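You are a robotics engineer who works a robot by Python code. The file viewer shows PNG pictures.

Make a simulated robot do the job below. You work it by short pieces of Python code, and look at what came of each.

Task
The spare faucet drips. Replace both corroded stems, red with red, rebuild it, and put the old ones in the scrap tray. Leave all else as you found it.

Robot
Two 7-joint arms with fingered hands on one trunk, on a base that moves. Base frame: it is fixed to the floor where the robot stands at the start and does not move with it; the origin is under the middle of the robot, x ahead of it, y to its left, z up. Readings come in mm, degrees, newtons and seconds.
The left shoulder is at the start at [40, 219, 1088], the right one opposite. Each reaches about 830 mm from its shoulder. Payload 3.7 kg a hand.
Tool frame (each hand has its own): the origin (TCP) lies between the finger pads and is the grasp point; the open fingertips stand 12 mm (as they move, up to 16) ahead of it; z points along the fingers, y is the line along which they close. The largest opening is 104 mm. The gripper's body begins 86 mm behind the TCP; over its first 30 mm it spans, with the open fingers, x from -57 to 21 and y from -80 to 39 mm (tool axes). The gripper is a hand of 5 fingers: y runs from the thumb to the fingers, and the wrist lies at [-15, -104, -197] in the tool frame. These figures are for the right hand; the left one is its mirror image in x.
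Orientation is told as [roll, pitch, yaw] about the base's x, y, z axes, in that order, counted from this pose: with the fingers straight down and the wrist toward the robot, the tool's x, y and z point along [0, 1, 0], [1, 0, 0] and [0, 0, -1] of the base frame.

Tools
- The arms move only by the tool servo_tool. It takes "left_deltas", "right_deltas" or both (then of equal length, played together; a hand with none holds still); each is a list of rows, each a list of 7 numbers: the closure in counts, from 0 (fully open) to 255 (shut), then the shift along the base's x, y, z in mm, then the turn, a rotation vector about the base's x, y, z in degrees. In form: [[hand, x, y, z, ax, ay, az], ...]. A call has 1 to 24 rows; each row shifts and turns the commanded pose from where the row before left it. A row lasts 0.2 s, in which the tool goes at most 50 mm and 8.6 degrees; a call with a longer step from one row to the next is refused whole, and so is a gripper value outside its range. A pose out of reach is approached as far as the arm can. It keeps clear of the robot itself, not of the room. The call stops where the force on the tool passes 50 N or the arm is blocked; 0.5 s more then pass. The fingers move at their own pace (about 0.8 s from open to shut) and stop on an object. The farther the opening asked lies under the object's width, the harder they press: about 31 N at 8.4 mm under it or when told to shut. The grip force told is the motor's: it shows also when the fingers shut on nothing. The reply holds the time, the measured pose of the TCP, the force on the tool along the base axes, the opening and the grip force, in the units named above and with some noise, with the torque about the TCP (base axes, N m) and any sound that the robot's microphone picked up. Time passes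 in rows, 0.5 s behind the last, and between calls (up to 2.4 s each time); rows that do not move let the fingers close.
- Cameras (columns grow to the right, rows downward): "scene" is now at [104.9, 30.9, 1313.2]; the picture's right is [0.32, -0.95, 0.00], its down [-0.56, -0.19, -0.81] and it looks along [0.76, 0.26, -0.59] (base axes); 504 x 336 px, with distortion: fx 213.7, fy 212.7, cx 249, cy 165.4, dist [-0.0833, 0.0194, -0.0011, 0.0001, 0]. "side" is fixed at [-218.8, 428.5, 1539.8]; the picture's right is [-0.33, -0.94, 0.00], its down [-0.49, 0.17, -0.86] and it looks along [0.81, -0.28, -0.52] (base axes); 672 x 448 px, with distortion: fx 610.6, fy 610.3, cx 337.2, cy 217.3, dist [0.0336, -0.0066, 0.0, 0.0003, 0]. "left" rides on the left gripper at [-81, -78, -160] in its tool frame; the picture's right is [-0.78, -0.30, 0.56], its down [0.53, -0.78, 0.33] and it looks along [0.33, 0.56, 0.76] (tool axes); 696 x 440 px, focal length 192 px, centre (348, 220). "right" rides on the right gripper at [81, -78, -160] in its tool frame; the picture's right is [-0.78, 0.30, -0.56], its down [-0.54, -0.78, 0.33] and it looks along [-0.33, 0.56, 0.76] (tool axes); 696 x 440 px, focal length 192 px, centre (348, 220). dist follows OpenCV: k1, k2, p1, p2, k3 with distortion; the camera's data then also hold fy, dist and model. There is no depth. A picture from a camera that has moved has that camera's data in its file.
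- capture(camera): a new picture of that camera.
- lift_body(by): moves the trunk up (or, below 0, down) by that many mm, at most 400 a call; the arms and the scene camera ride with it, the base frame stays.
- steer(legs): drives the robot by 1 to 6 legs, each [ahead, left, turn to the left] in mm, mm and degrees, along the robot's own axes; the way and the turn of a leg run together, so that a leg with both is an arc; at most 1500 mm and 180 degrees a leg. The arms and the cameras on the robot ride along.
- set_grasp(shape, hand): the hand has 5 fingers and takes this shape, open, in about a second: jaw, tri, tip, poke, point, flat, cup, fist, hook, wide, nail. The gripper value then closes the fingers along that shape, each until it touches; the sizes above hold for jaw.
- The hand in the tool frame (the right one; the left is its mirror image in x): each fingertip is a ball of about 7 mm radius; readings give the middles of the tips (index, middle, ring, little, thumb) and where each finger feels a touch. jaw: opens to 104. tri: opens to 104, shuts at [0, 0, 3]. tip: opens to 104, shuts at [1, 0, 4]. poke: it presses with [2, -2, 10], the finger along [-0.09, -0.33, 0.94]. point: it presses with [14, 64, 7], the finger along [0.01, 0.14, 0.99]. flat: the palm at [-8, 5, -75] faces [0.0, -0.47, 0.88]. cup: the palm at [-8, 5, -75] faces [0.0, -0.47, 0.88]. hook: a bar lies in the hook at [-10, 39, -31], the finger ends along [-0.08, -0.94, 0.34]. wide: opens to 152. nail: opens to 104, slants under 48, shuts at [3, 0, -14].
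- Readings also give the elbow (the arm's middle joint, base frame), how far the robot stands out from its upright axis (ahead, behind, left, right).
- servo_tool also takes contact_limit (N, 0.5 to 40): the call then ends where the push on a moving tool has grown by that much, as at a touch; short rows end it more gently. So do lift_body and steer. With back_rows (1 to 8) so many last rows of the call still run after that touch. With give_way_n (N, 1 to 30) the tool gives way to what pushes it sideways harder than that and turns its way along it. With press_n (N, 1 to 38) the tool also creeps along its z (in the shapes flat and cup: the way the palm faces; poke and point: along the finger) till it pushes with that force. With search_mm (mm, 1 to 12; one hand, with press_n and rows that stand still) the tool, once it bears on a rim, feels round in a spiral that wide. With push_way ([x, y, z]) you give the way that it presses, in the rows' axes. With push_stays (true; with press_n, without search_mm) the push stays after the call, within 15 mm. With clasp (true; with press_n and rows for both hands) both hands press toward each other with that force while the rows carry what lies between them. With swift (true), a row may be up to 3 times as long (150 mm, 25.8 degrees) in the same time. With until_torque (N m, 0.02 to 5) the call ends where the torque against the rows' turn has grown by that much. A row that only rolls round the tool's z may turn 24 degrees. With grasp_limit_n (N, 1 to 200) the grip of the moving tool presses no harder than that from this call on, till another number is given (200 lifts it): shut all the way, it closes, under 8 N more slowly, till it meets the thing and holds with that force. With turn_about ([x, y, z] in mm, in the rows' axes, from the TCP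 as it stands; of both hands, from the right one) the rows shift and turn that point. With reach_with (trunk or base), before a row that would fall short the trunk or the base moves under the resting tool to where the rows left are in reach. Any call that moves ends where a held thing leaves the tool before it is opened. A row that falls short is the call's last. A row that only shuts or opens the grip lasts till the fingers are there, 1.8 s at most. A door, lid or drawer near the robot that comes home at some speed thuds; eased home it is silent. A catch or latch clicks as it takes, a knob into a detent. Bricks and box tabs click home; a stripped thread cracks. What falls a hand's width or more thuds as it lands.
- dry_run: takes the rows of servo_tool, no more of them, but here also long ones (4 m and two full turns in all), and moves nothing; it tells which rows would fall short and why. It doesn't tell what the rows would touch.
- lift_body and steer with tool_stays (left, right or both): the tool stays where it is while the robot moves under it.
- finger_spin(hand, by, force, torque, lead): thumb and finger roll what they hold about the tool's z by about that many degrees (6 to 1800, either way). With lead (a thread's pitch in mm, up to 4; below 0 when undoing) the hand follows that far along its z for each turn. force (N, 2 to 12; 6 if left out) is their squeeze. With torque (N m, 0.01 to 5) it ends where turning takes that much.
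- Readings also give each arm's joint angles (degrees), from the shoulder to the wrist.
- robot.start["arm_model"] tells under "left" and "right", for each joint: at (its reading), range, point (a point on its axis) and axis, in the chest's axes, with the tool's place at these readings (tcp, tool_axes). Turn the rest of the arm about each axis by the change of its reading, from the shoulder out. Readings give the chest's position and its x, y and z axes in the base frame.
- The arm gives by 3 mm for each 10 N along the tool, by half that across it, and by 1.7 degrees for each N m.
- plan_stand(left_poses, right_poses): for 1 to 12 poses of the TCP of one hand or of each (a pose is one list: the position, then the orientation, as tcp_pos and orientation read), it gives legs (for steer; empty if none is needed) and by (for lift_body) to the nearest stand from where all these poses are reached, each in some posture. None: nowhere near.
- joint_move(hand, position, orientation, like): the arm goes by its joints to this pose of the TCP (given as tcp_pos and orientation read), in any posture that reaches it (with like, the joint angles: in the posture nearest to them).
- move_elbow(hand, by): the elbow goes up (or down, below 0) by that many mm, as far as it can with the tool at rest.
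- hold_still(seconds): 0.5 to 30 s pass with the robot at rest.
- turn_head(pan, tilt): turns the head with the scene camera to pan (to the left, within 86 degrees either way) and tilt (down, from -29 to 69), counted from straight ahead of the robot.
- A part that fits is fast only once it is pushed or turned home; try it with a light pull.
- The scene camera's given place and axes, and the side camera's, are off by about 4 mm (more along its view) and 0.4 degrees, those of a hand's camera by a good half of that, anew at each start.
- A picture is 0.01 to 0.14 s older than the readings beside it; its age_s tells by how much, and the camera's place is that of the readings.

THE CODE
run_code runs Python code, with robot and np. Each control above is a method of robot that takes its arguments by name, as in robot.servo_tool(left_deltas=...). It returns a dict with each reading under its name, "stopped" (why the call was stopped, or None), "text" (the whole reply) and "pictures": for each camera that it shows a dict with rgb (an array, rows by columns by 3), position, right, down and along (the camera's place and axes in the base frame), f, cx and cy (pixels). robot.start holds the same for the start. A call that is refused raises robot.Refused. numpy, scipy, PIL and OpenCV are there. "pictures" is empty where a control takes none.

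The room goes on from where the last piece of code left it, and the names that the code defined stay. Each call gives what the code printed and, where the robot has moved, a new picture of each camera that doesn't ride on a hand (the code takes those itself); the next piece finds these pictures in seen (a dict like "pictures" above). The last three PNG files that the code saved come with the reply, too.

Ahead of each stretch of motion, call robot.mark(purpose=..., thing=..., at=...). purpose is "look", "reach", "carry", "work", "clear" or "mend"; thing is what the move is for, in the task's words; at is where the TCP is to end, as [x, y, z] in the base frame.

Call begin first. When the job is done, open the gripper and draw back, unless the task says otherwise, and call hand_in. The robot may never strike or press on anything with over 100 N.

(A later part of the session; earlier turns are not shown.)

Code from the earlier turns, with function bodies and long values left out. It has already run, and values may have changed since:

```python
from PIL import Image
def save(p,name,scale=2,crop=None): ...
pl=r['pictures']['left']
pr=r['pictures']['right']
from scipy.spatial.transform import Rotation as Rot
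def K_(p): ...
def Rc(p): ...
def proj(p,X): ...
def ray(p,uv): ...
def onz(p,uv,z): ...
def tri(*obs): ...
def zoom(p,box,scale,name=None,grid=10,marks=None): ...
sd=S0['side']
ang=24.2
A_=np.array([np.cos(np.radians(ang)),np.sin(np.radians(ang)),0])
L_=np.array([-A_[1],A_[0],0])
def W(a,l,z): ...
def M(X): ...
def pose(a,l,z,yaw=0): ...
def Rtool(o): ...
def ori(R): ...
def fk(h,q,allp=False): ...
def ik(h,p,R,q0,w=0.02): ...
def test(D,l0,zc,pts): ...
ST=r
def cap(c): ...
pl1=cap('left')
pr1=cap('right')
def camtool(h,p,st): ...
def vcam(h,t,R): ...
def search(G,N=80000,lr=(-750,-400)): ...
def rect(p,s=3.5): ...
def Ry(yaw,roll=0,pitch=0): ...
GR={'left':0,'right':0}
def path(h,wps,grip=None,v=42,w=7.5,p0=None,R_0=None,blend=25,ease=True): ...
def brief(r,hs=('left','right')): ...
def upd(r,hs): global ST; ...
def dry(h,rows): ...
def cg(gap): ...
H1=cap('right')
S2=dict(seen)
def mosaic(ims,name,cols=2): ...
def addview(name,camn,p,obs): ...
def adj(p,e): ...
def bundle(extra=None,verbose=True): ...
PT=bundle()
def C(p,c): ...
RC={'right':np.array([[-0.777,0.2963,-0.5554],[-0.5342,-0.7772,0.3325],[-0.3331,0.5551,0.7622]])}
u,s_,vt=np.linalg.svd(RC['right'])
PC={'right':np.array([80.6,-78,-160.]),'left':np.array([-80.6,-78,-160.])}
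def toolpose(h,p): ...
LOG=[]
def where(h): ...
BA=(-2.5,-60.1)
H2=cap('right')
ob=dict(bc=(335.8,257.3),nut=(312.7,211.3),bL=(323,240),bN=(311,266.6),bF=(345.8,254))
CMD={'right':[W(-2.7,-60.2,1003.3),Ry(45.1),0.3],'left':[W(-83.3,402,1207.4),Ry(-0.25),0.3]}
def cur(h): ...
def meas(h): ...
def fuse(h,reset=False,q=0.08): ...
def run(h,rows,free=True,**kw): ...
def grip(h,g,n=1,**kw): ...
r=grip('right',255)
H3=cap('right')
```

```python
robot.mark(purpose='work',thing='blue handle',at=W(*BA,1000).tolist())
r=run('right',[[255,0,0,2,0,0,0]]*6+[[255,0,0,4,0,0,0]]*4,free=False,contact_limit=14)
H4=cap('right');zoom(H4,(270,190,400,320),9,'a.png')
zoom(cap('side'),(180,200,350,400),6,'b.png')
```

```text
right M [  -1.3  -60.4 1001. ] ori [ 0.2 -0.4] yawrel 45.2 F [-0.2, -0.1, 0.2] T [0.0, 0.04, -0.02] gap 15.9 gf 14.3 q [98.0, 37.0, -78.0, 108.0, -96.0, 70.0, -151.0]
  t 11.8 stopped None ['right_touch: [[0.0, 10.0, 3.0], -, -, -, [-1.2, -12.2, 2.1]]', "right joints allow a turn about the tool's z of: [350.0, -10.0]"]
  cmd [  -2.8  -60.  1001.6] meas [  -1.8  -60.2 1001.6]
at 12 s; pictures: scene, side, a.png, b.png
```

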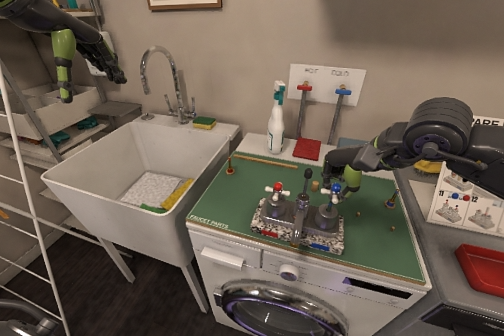

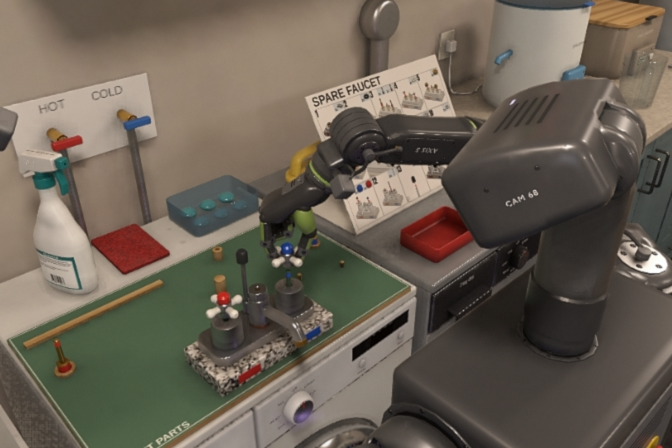

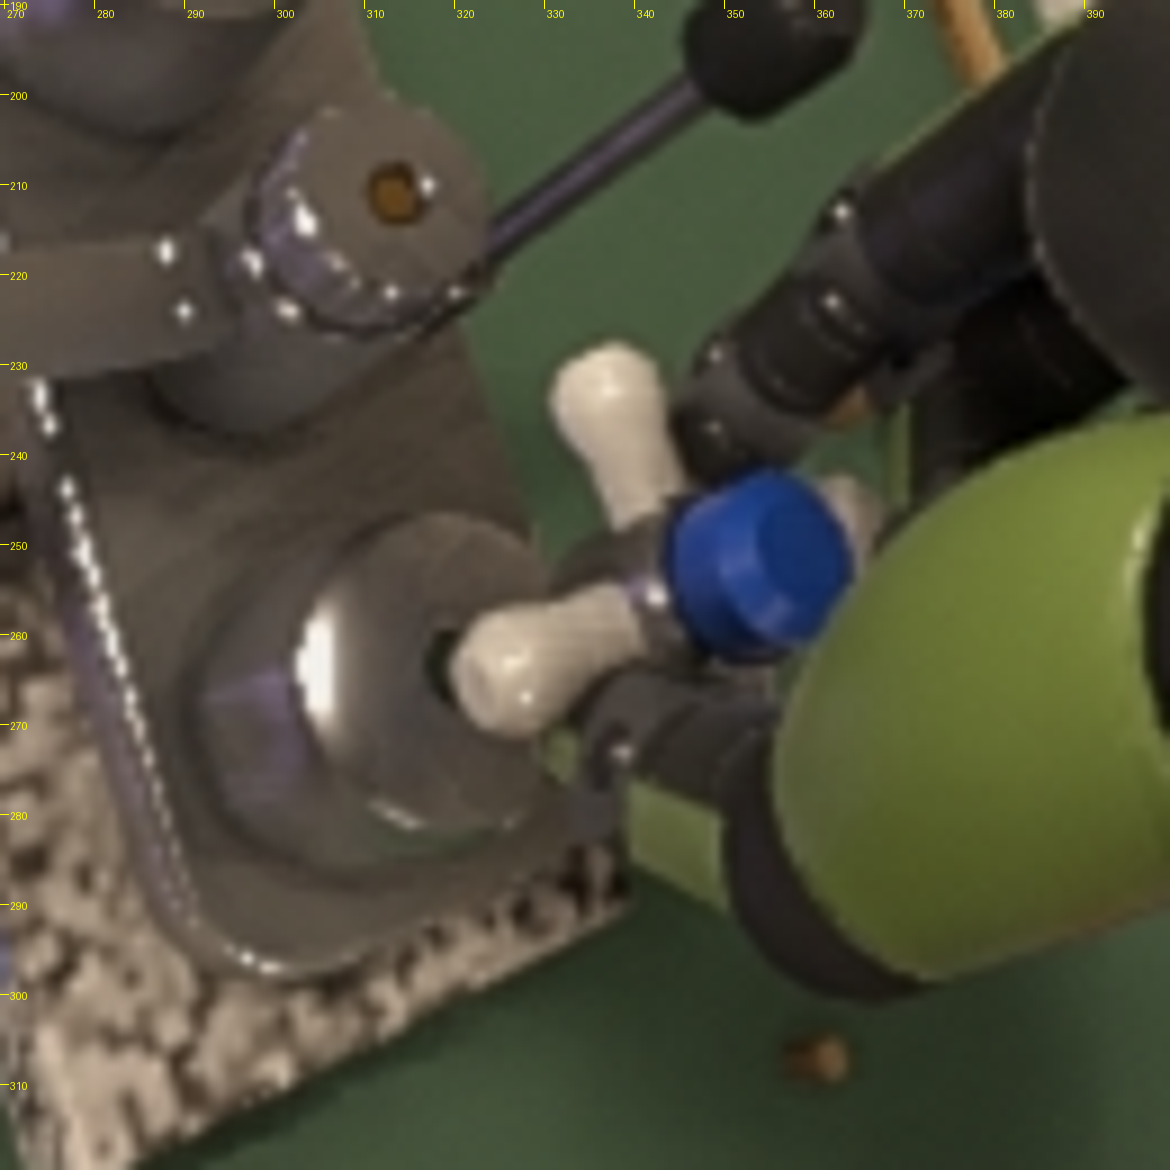

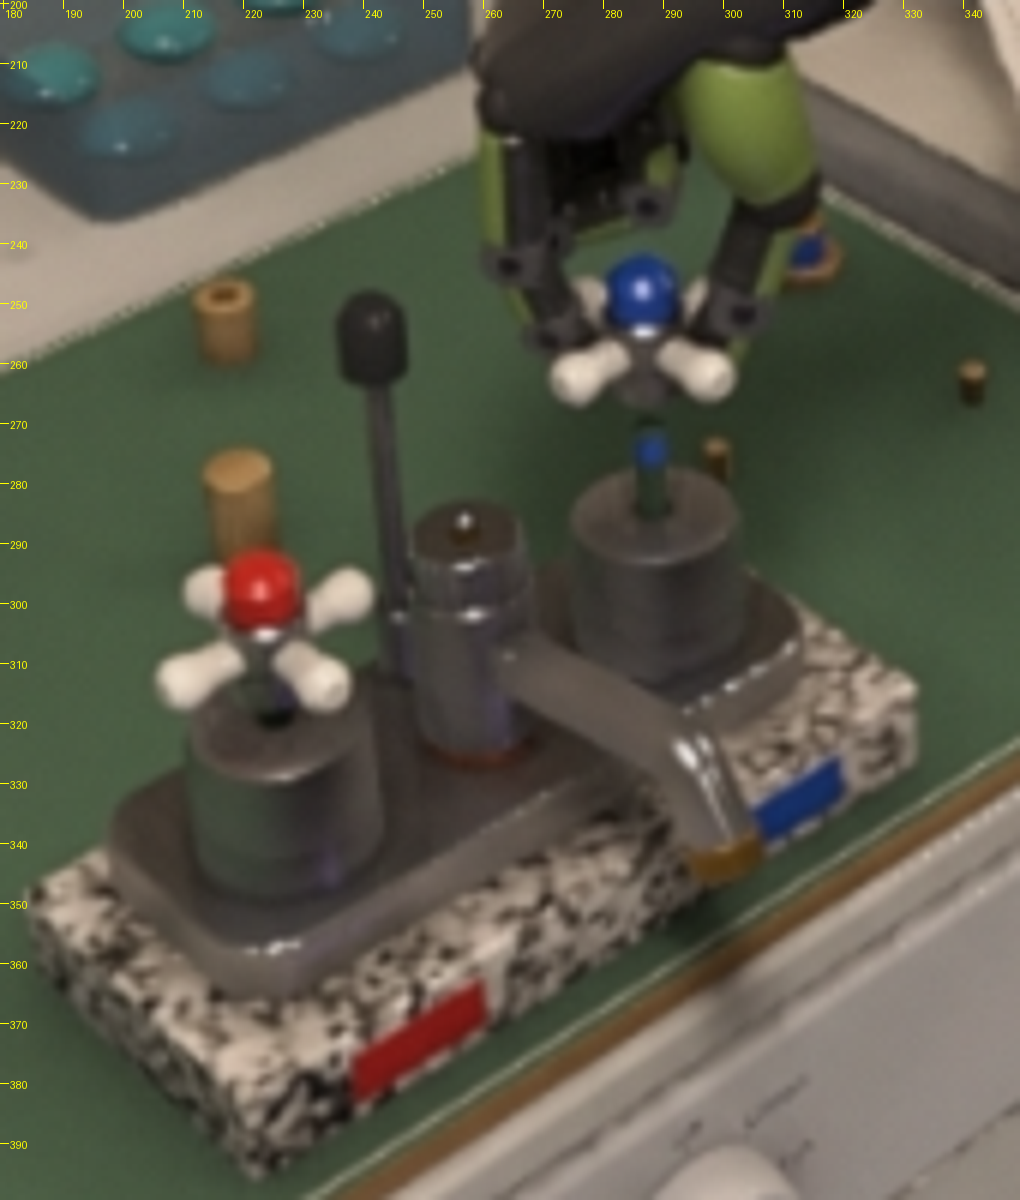

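```python
def zon(p,uv,al):
    o,v=ray(p,uv);c=W(al[0],al[1],0)
    s=((c-o)[:2]@v[:2])/(v[:2]@v[:2]);X=o+s*v;return M(X)
SD=C(sd,'side')
toc=(SD['position']-W(*BA,0))*[1,1,0];toc/=np.linalg.norm(toc);toc=np.array([toc@A_,toc@L_])
print('stem top',zon(SD,(287.5,270.3),BA))
print('hub bottom',zon(SD,(287,266.5),np.array(BA)+8.5*toc))
print('bell top',zon(SD,(288.3,285),BA))
print('bell bottom',zon(SD,(289.5,313.5),np.array(BA)+22.5*toc))
print('s1 bottom',zon(SD,(341.5,267),np.array(M(PT['s1'])[:2])+3.5*toc))
print('ph bottom',zon(SD,(218,260),np.array(M(PT['ph'])[:2])+8*toc))
print('mat corner FL',M(tri((SD,(9.5,338.7)),(C(pr1,'right'),(255.3,125.5)),(C(pl1,'left'),(400.5,158)),(C(S2['scene'],'scene'),(233.3,150.8)))[0]))
print('mat corner FR',M(tri((SD,(283.5,214)),(C(pr,'right'),(320,136.5)),(C(pl,'left'),(421.5,105)),(C(H1,'right'),(424,321.5)))[0]))
for uv in [(184,349),(221,385),(332,314)]: print(M(onz(SD,uv,880)))
print(M(onz(C(H1,'right'),(305,440),855)),M(onz(C(H1,'right'),(198,103),855)))
```

```text
stem top [ -2.3 -59.8 974.5]
hub bottom [ -8.7 -54.2 987.9]
bell top [ -2.3 -59.8 945.7]
bell bottom [-19.8 -45.6 906.2]
s1 bottom [  60.1 -237.3  859.5]
ph bottom [239.7 -80.5 860.4]
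mat corner FL [289.4 286.1 858.9]
mat corner FR [ 296.7 -291.3  852.5]
[ 52.7 105.4 880. ]
[-47.9 106.2 880. ]
[ -44.5 -114.7  880. ]
[ -43.3 -288.9  855. ] [-61.9 289.5 855. ]
at 12 s; pictures: none, as the robot has not moved
```

```python
BH=(-8,-238)
robot.mark(purpose='carry',thing='blue handle',at=W(*BH,871).tolist())
rows=path('right',[(W(-3,-100,1003),Ry(36)),(W(-6,-200,960),Ry(8)),(W(*BH,905),Ry(0)),(W(*BH,880),Ry(0))])
r=run('right',rows)
r=run('right',[[255,0,0,-1.5,0,0,0]]*10,contact_limit=3)
H5=cap('right');zoom(H5,(270,190,400,320),9,'a.png')
zoom(cap('side'),(300,210,430,340),9,'b.png')
```

```text
right M [  -8.4 -240.7  878.7] ori [0.1 0.1] yawrel 0.4 F [0.0, -0.5, 0.1] T [0.02, 0.01, 0.02] gap 15.4 gf 14.3 q [88.0, 61.0, -89.0, 125.0, -125.0, 74.0, -112.0]
  t 14.6 stopped None ['right_touch: [[0.2, 10.0, 2.6], -, -, -, [-0.7, -12.1, 1.3]]', "right joints allow a turn about the tool's z of: [310.0, -40.0]"]
  est [  -7.9 -238.8  879.5] [0.02 0.03] 0.15 innov [ 0.2 -2.  -1.3] [0.  0.1 0.4]
right M [  -9.6 -239.   874.6] ori [0.1 0.1] yawrel 0.4 F [0.2, -0.6, -0.2] T [0.01, -0.01, -0.03] gap 14.2 gf 18.7 q [87.0, 61.0, -89.0, 125.0, -126.0, 74.0, -112.0]
  t 16.4 stopped stopped in row 6 (right hand): the force on the tool changed by as much as was asked; the commanded pose now lies on the row's line, as far along as the tool got ['right_touch: [[1.6, 10.5, 3.2], -, -, -, [-3.1, -10.1, 1.0]]', "right joints allow a turn about the tool's z of: [310.0, -40.0]", "stopped in row 6 (right hand): the force on the tool changed by as much as was asked; the commanded pose now lies on the row's line, as far along as the tool got"]
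  est [  -8.8 -238.4  874.7] [0.06 0.09] 0.4 innov [-0.8  0.4 10.2] [0.  0.1 0.3]
at 16 s; pictures: scene, side, a.png, b.png
```

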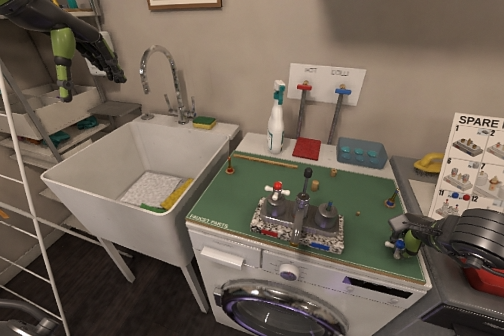

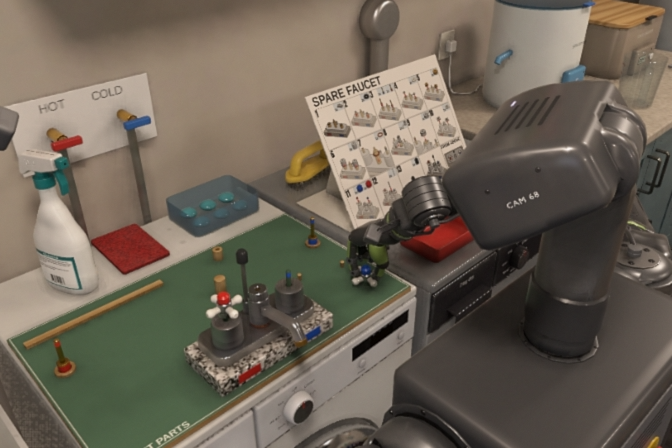

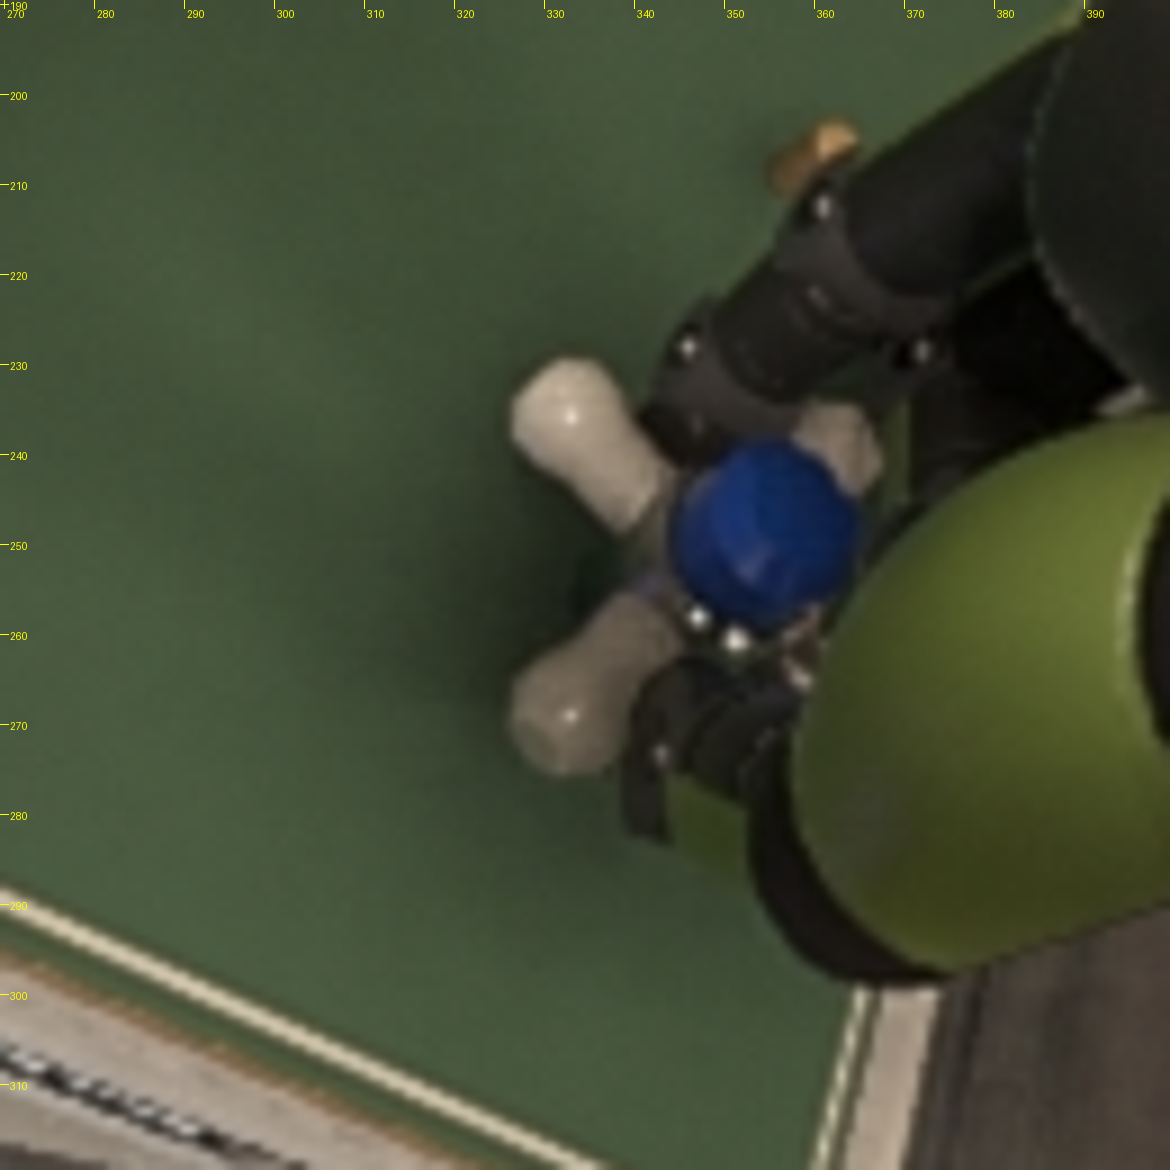

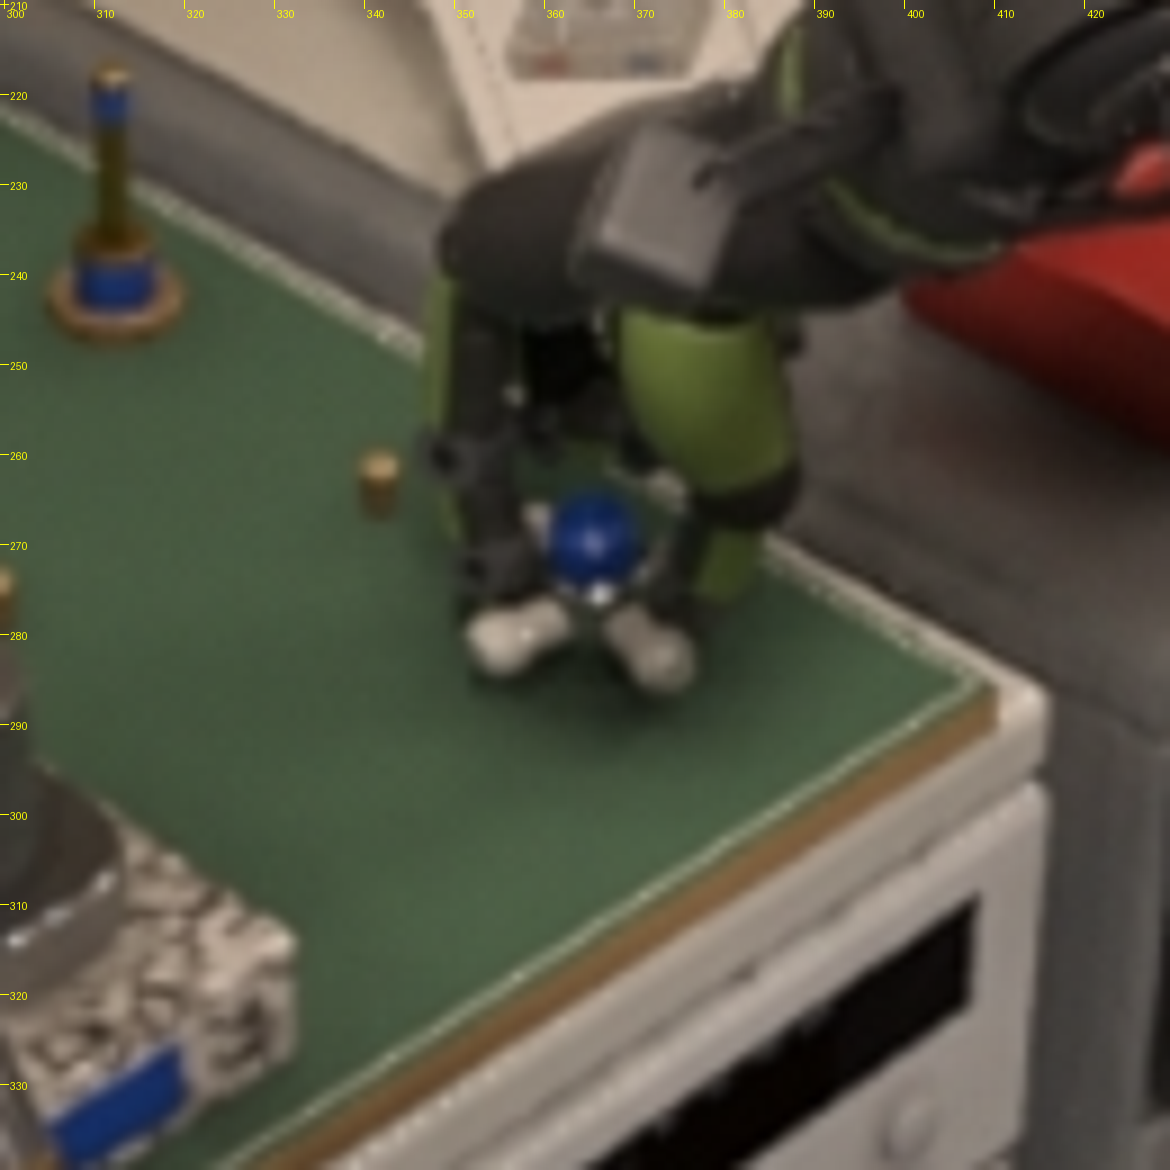

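```python
h5=C(H5,'right')
for n,a,b in [('L',(333,235.5),(355,280.3)),('N',(333,269),(372.8,282.3)),('cap',(354.7,248.5),(365.5,269.5)),('F',(362,240),(361,268))]:
    X,e=tri((h5,a),(SD,b));print(n,M(X),e)
print(proj(h5,PT['s1']),(362.3,205))
print(ST['right_fingertips'])
zoom(seen['scene'],(370,205,440,275),14,'a.png')
```

```text
L [   8.2 -221.2  865. ] [[0.0, 0.2], [-0.1, -0.0]]
N [ -27.6 -230.1  875.4] [[0.1, 0.2], [-0.1, 0.0]]
cap [  -1.4 -239.5  884.9] [[-0.2, -0.7], [0.4, 0.1]]
F [  24.3 -255.2  866.6] [[-0.1, -1.1], [0.7, 0.2]]
[[362.42370328 206.09184793]] (362.3, 205)
[[3.1, 13.1, 4.1], [-8.8, -1.8, -58.4], [-24.7, -4.2, -65.4], [-37.0, -6.4, -70.1], [-4.8, -12.8, 2.2]]
at 16 s; pictures: a.png
```

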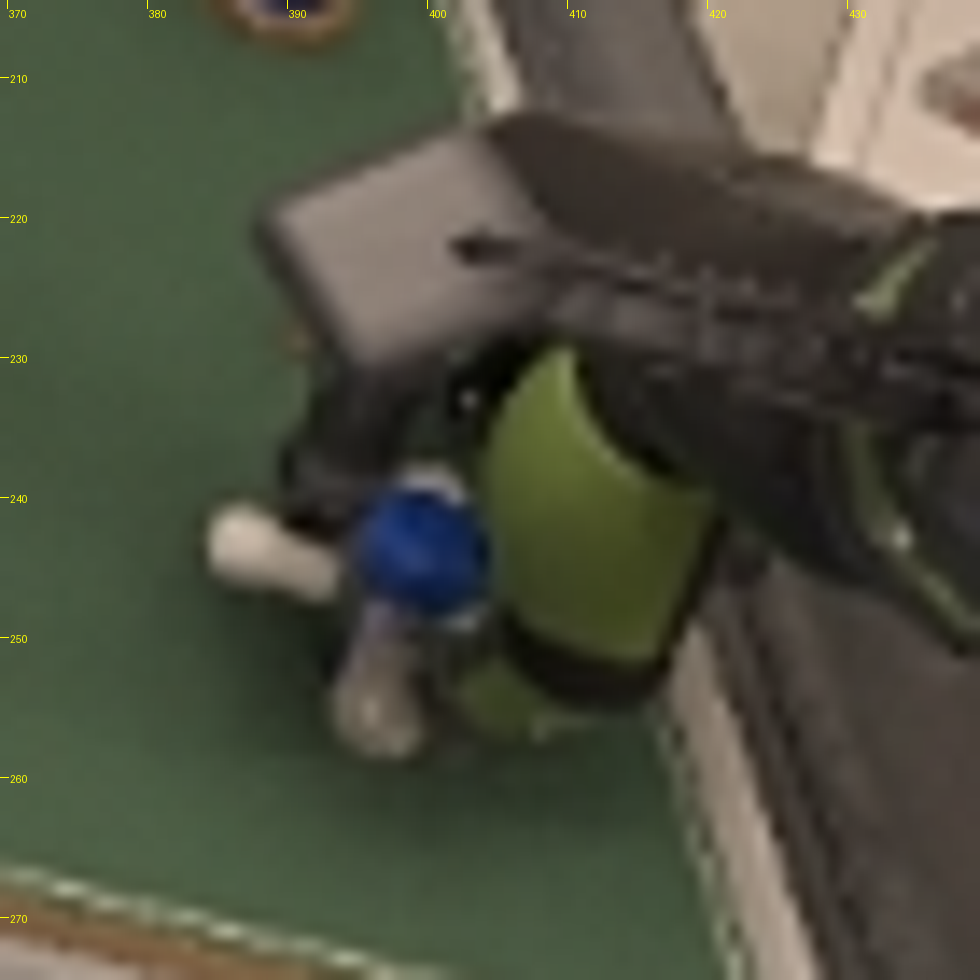

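```python
robot.mark(purpose='clear',thing='blue handle',at=W(*BH,915).tolist())
r=run('right',[[cg(14),0,0,0,0,0,0],[cg(19),0,0,0,0,0,0],[cg(25),0,0,0,0,0,0],[cg(32),0,0,0,0,0,0],[cg(38),0,0,0,0,0,0],[cg(40),0,0,6,0,0,0],[cg(42),0,0,14,0,0,0],[cg(44),0,0,20,0,0,0]])
H6=cap('right');zoom(H6,(270,190,400,320),9,'a.png')
s=cap('side');zoom(s,(300,210,430,340),9,'b.png')
```

```text
right M [  -8.  -239.3  914.7] ori [0.1 0.1] yawrel 0.4 F [0.3, -0.2, -0.7] T [-0.01, 0.01, -0.04] gap 44.0 gf 0.2 q [91.0, 61.0, -86.0, 125.0, -120.0, 78.0, -114.0]
  t 18.9 stopped None ["right joints allow a turn about the tool's z of: [310.0, -40.0]"]
  est [  -8.6 -238.8  914.7] [0.04 0.09] 0.43 innov [ 0.3 -0.7  0.1] [-0. -0.  0.]
at 19 s; pictures: scene, side, a.png, b.png
```

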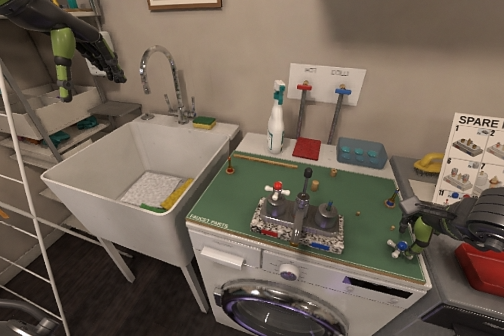

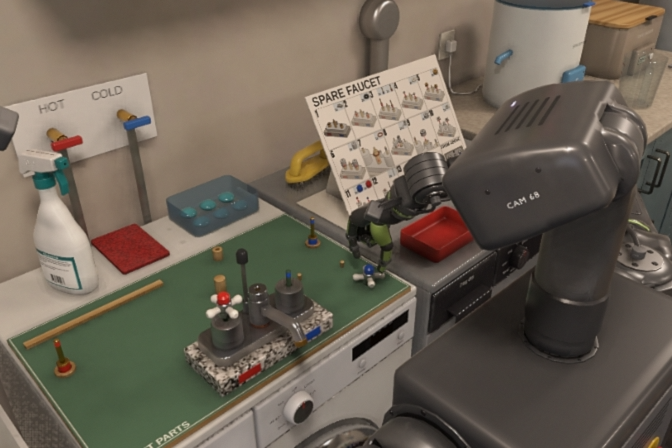

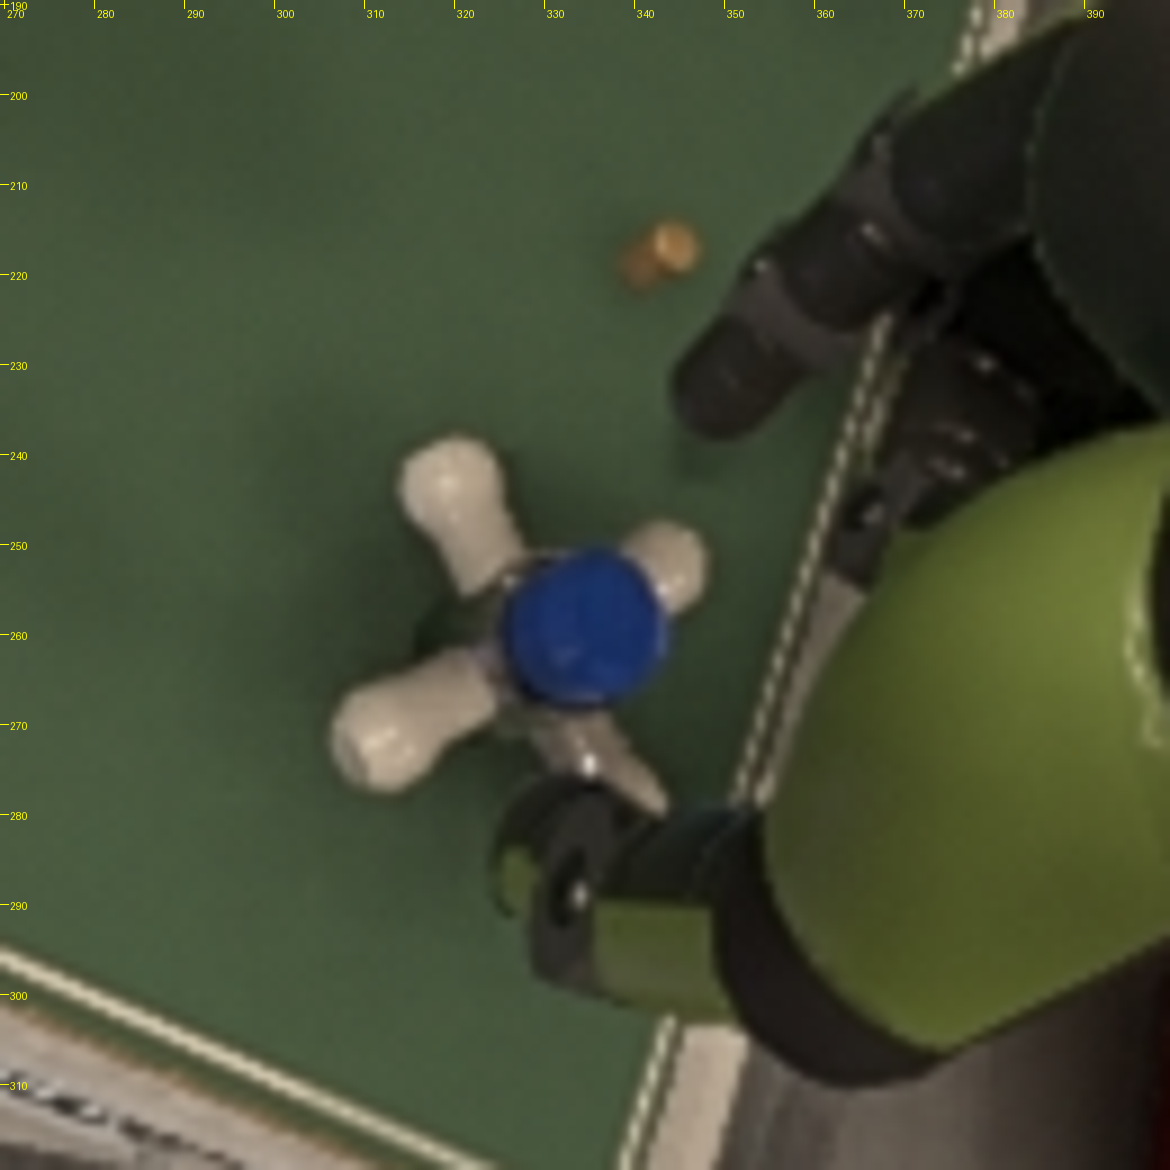

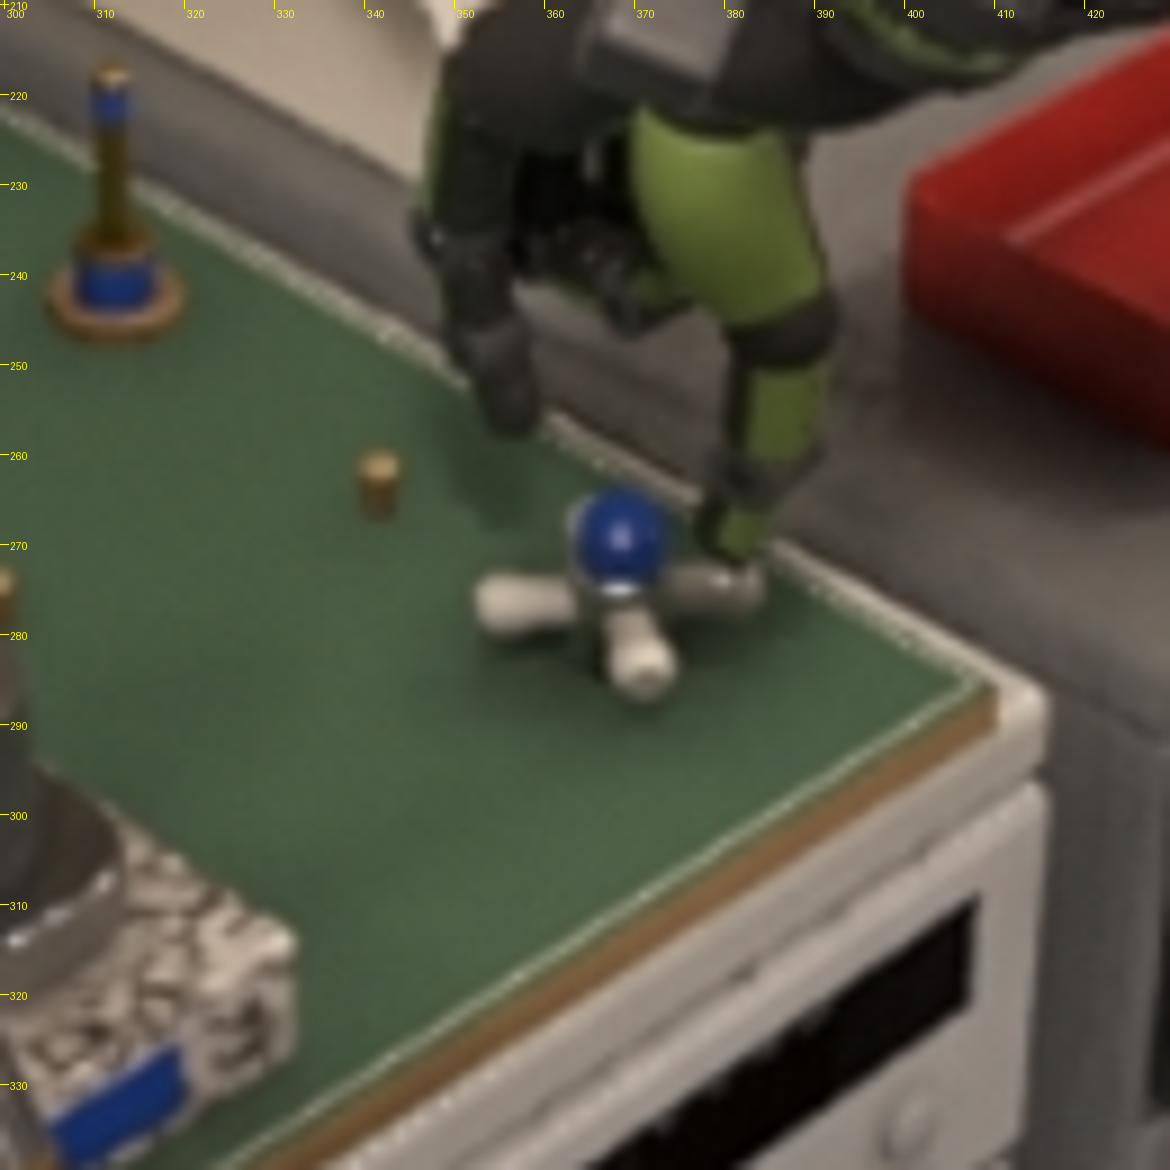

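```python
h6=C(H6,'right')
for n,a,b in [('L',(319.7,243.3),(355.7,276.6)),('N',(312.3,271.6),(371,283)),('cap',(334.5,259.3),(368.6,269.3))]:
    X,e=tri((h6,a),(SD,b));print(n,M(X),e)
print(proj(h6,PT['s1']),(344.6,216.8))
robot.mark(purpose='reach',thing='blue bell',at=W(*BA,930).tolist())
r=upd(robot.set_grasp(shape='tri',hand='right'),['right']);GR['right']=0;print(r['right_fingertips'])
r=run('right',path('right',[(W(-6,-190,985),Ry(0)),(W(-3,-100,1000),Ry(0)),(W(*BA,985),Ry(0))],grip=cg(66)));print(r['right_fingertips'])
H7=cap('right');zoom(H7,(260,170,400,330),8,'a.png')
s=cap('side');zoom(s,(220,200,350,330),9,'b.png')
```

```text
L [   6.9 -222.3  873.3] [[-0.0, -0.3], [0.2, 0.1]]
N [ -27.  -227.2  875.1] [[-0.2, -0.5], [0.3, 0.0]]
cap [  -7.1 -241.2  887.6] [[-0.1, -0.4], [0.3, 0.0]]
[[344.38435828 216.20851188]] (344.6, 216.8)
right M [  -8.1 -237.9  914. ] ori [0.1 0.1] yawrel 0.4 F [0.5, -0.6, 0.5] T [-0.01, 0.0, 0.0] gap 99.9 gf 0.0 q [91.0, 61.0, -86.0, 124.0, -120.0, 78.0, -114.0]
  t 19.8 stopped None []
[[7.7, 57.6, 3.4], [-9.3, 53.0, 3.7], [-25.2, -6.6, -55.5], [-35.9, -8.2, -61.5], [-0.1, -59.6, 2.6]]
right M [ -1.7 -58.8 983.5] ori [0.  0.2] yawrel -0.2 F [-0.2, -0.8, -0.1] T [0.02, 0.03, 0.0] gap 65.1 gf 0.0 q [101.0, 26.0, -84.0, 112.0, -114.0, 93.0, -97.0]
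  t 21.7 stopped None ["right joints allow a turn about the tool's z of: [300.0, -60.0]"]
  est [ -2.2 -59.8 984.5] [-0.01  0.07] -0.08 innov [ 0.7  0.7 -1.3] [-0.1  0.1 -0.2]
[[9.0, 40.4, 3.7], [-9.2, 39.3, 4.6], [-25.1, -6.9, -55.0], [-36.0, -8.1, -60.9], [-0.2, -41.0, 3.1]]
at 22 s; pictures: scene, side, a.png, b.png
```

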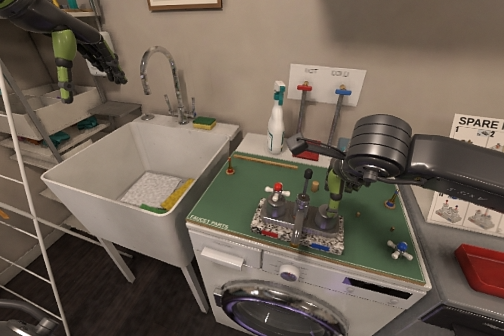

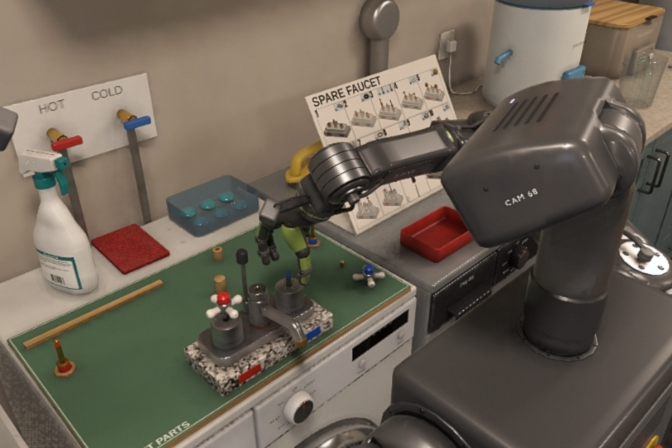

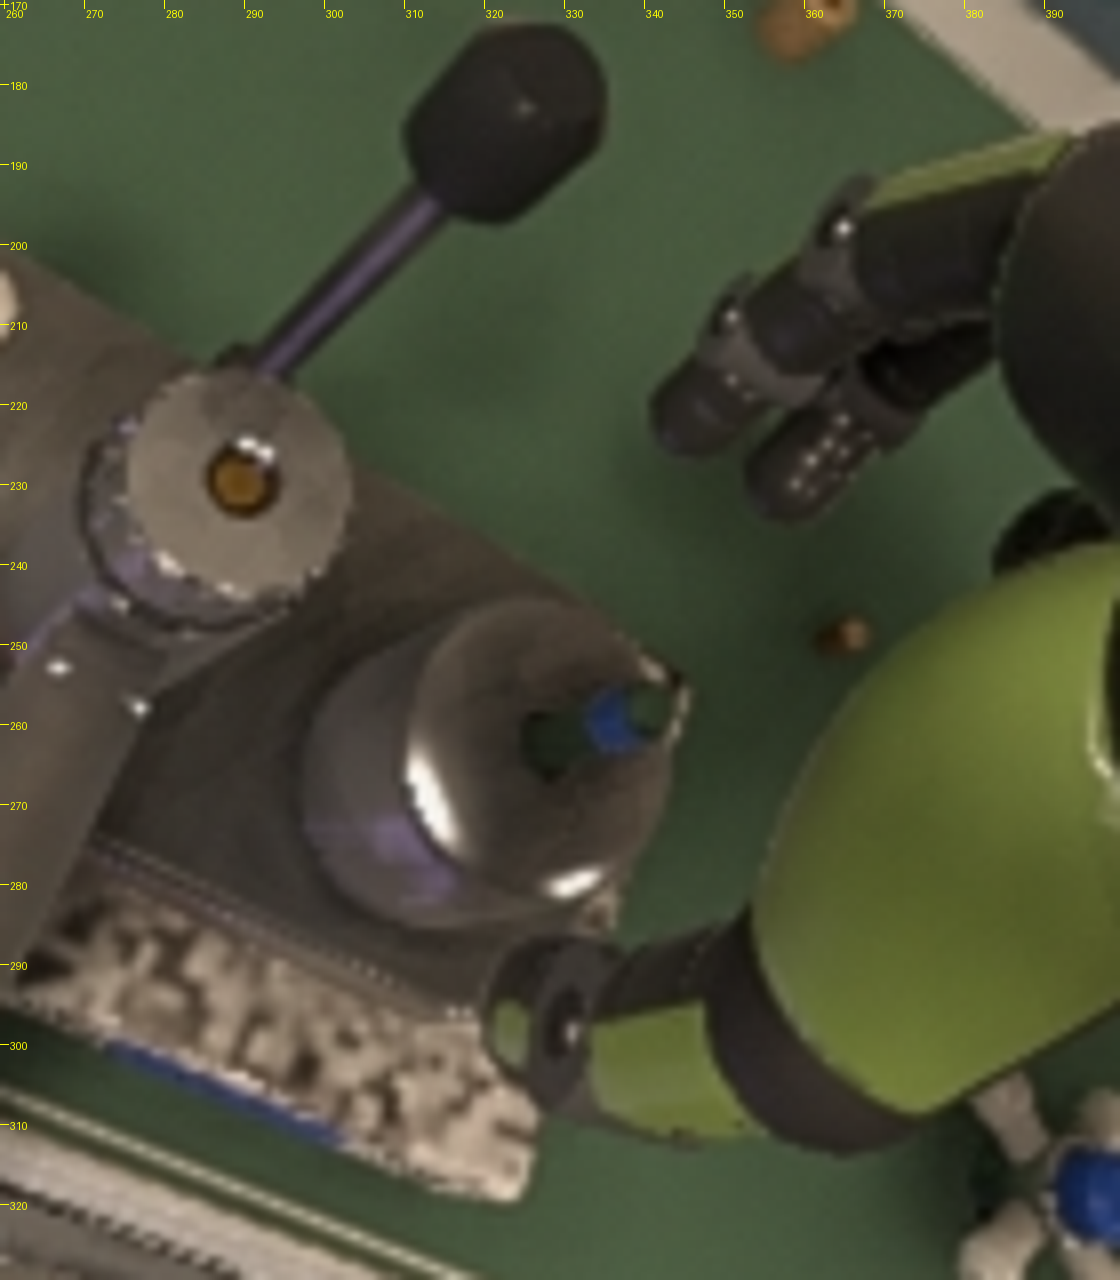

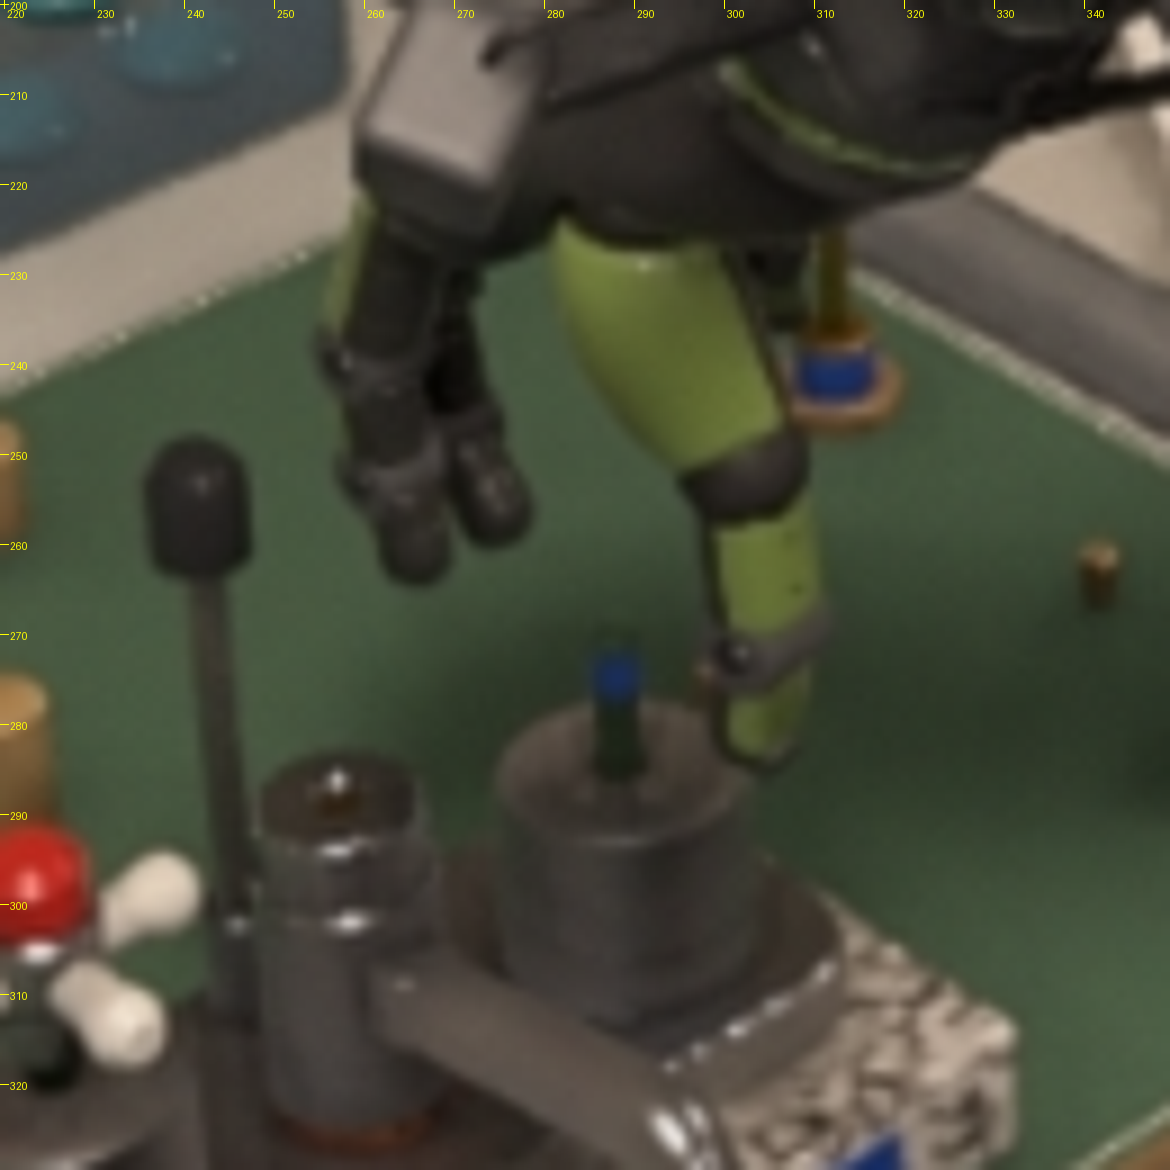

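```python
r=run('right',path('right',[(W(*BA,931),Ry(0))],v=20,grip=cg(60)))
r=grip('right',255,grasp_limit_n=12);print(r['right_fingertips'])
H8=cap('right')
robot.mark(purpose='work',thing='blue bell',at=W(*BA,945).tolist())
r=run('right',[[255,0,0,1.5,0,0,0]]*4+[[255,0,0,3,0,0,0]]*3,free=False,contact_limit=8);print(r['right_fingertips'])
H9=cap('right');mosaic([zoom(H8,(290,190,400,310),6),zoom(H9,(290,190,400,310),6)],'a.png')
s=cap('side');zoom(s,(220,200,350,330),9,'b.png')
```

```text
right M [ -1.1 -59.3 931.3] ori [0.  0.1] yawrel -0.1 F [0.5, 0.6, 0.3] T [0.01, -0.04, -0.01] gap 59.6 gf 0.0 q [96.0, 27.0, -88.0, 114.0, -120.0, 90.0, -94.0]
  t 23.0 stopped None ["right joints allow a turn about the tool's z of: [300.0, -60.0]"]
  est [ -1.9 -59.8 931.4] [-0.02  0.03] -0.03 innov [1.8 0.7 1.1] [-0.1  0.1 -0.1]
right M [-1.000e-01 -5.950e+01  9.303e+02] ori [0.  0.1] yawrel -0.1 F [0.0, -0.5, -0.4] T [0.02, -0.03, 0.0] gap 38.0 gf 11.8 q [96.0, 27.0, -88.0, 114.0, -121.0, 90.0, -94.0]
  t 24.7 stopped None ['left_mean force: [-0.03, 0.12, -0.09]', 'right_mean force: [-0.29, -0.03, 0.06]', 'right_touch: [[8.5, 20.6, 3.9], [-8.4, 19.9, 2.9], -, -, [-1.1, -24.5, 3.5]]', "right joints allow a turn about the tool's z of: [300.0, -60.0]"]
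  cmd [ -1.9 -59.8 931.4] meas [-7.000e-01 -5.950e+01  9.305e+02]
[[9.5, 24.1, 4.5], [-8.7, 25.0, 4.5], [-23.9, -7.1, -60.6], [-36.0, -7.6, -66.9], [-0.2, -28.7, 3.9]]
right M [ -2.4 -60.9 947.4] ori [0.  0.1] yawrel -0.1 F [0.3, -0.5, -0.4] T [0.0, -0.02, 0.0] gap 37.6 gf 12.2 q [97.0, 27.0, -87.0, 114.0, -118.0, 91.0, -94.0]
  t 27.0 stopped None ['right_touch: [[7.1, 19.8, 4.5], [-7.7, 20.2, 3.9], -, -, [-0.9, -23.9, 3.0]]', "right joints allow a turn about the tool's z of: [300.0, -60.0]"]
  cmd [ -1.9 -59.8 946.4] meas [ -2.  -60.5 946.9]
[[9.5, 24.1, 4.5], [-8.7, 25.0, 4.5], [-24.8, -4.4, -65.1], [-37.3, -5.9, -69.6], [-0.2, -28.7, 3.9]]
at 27 s; pictures: scene, side, a.png, b.png
```

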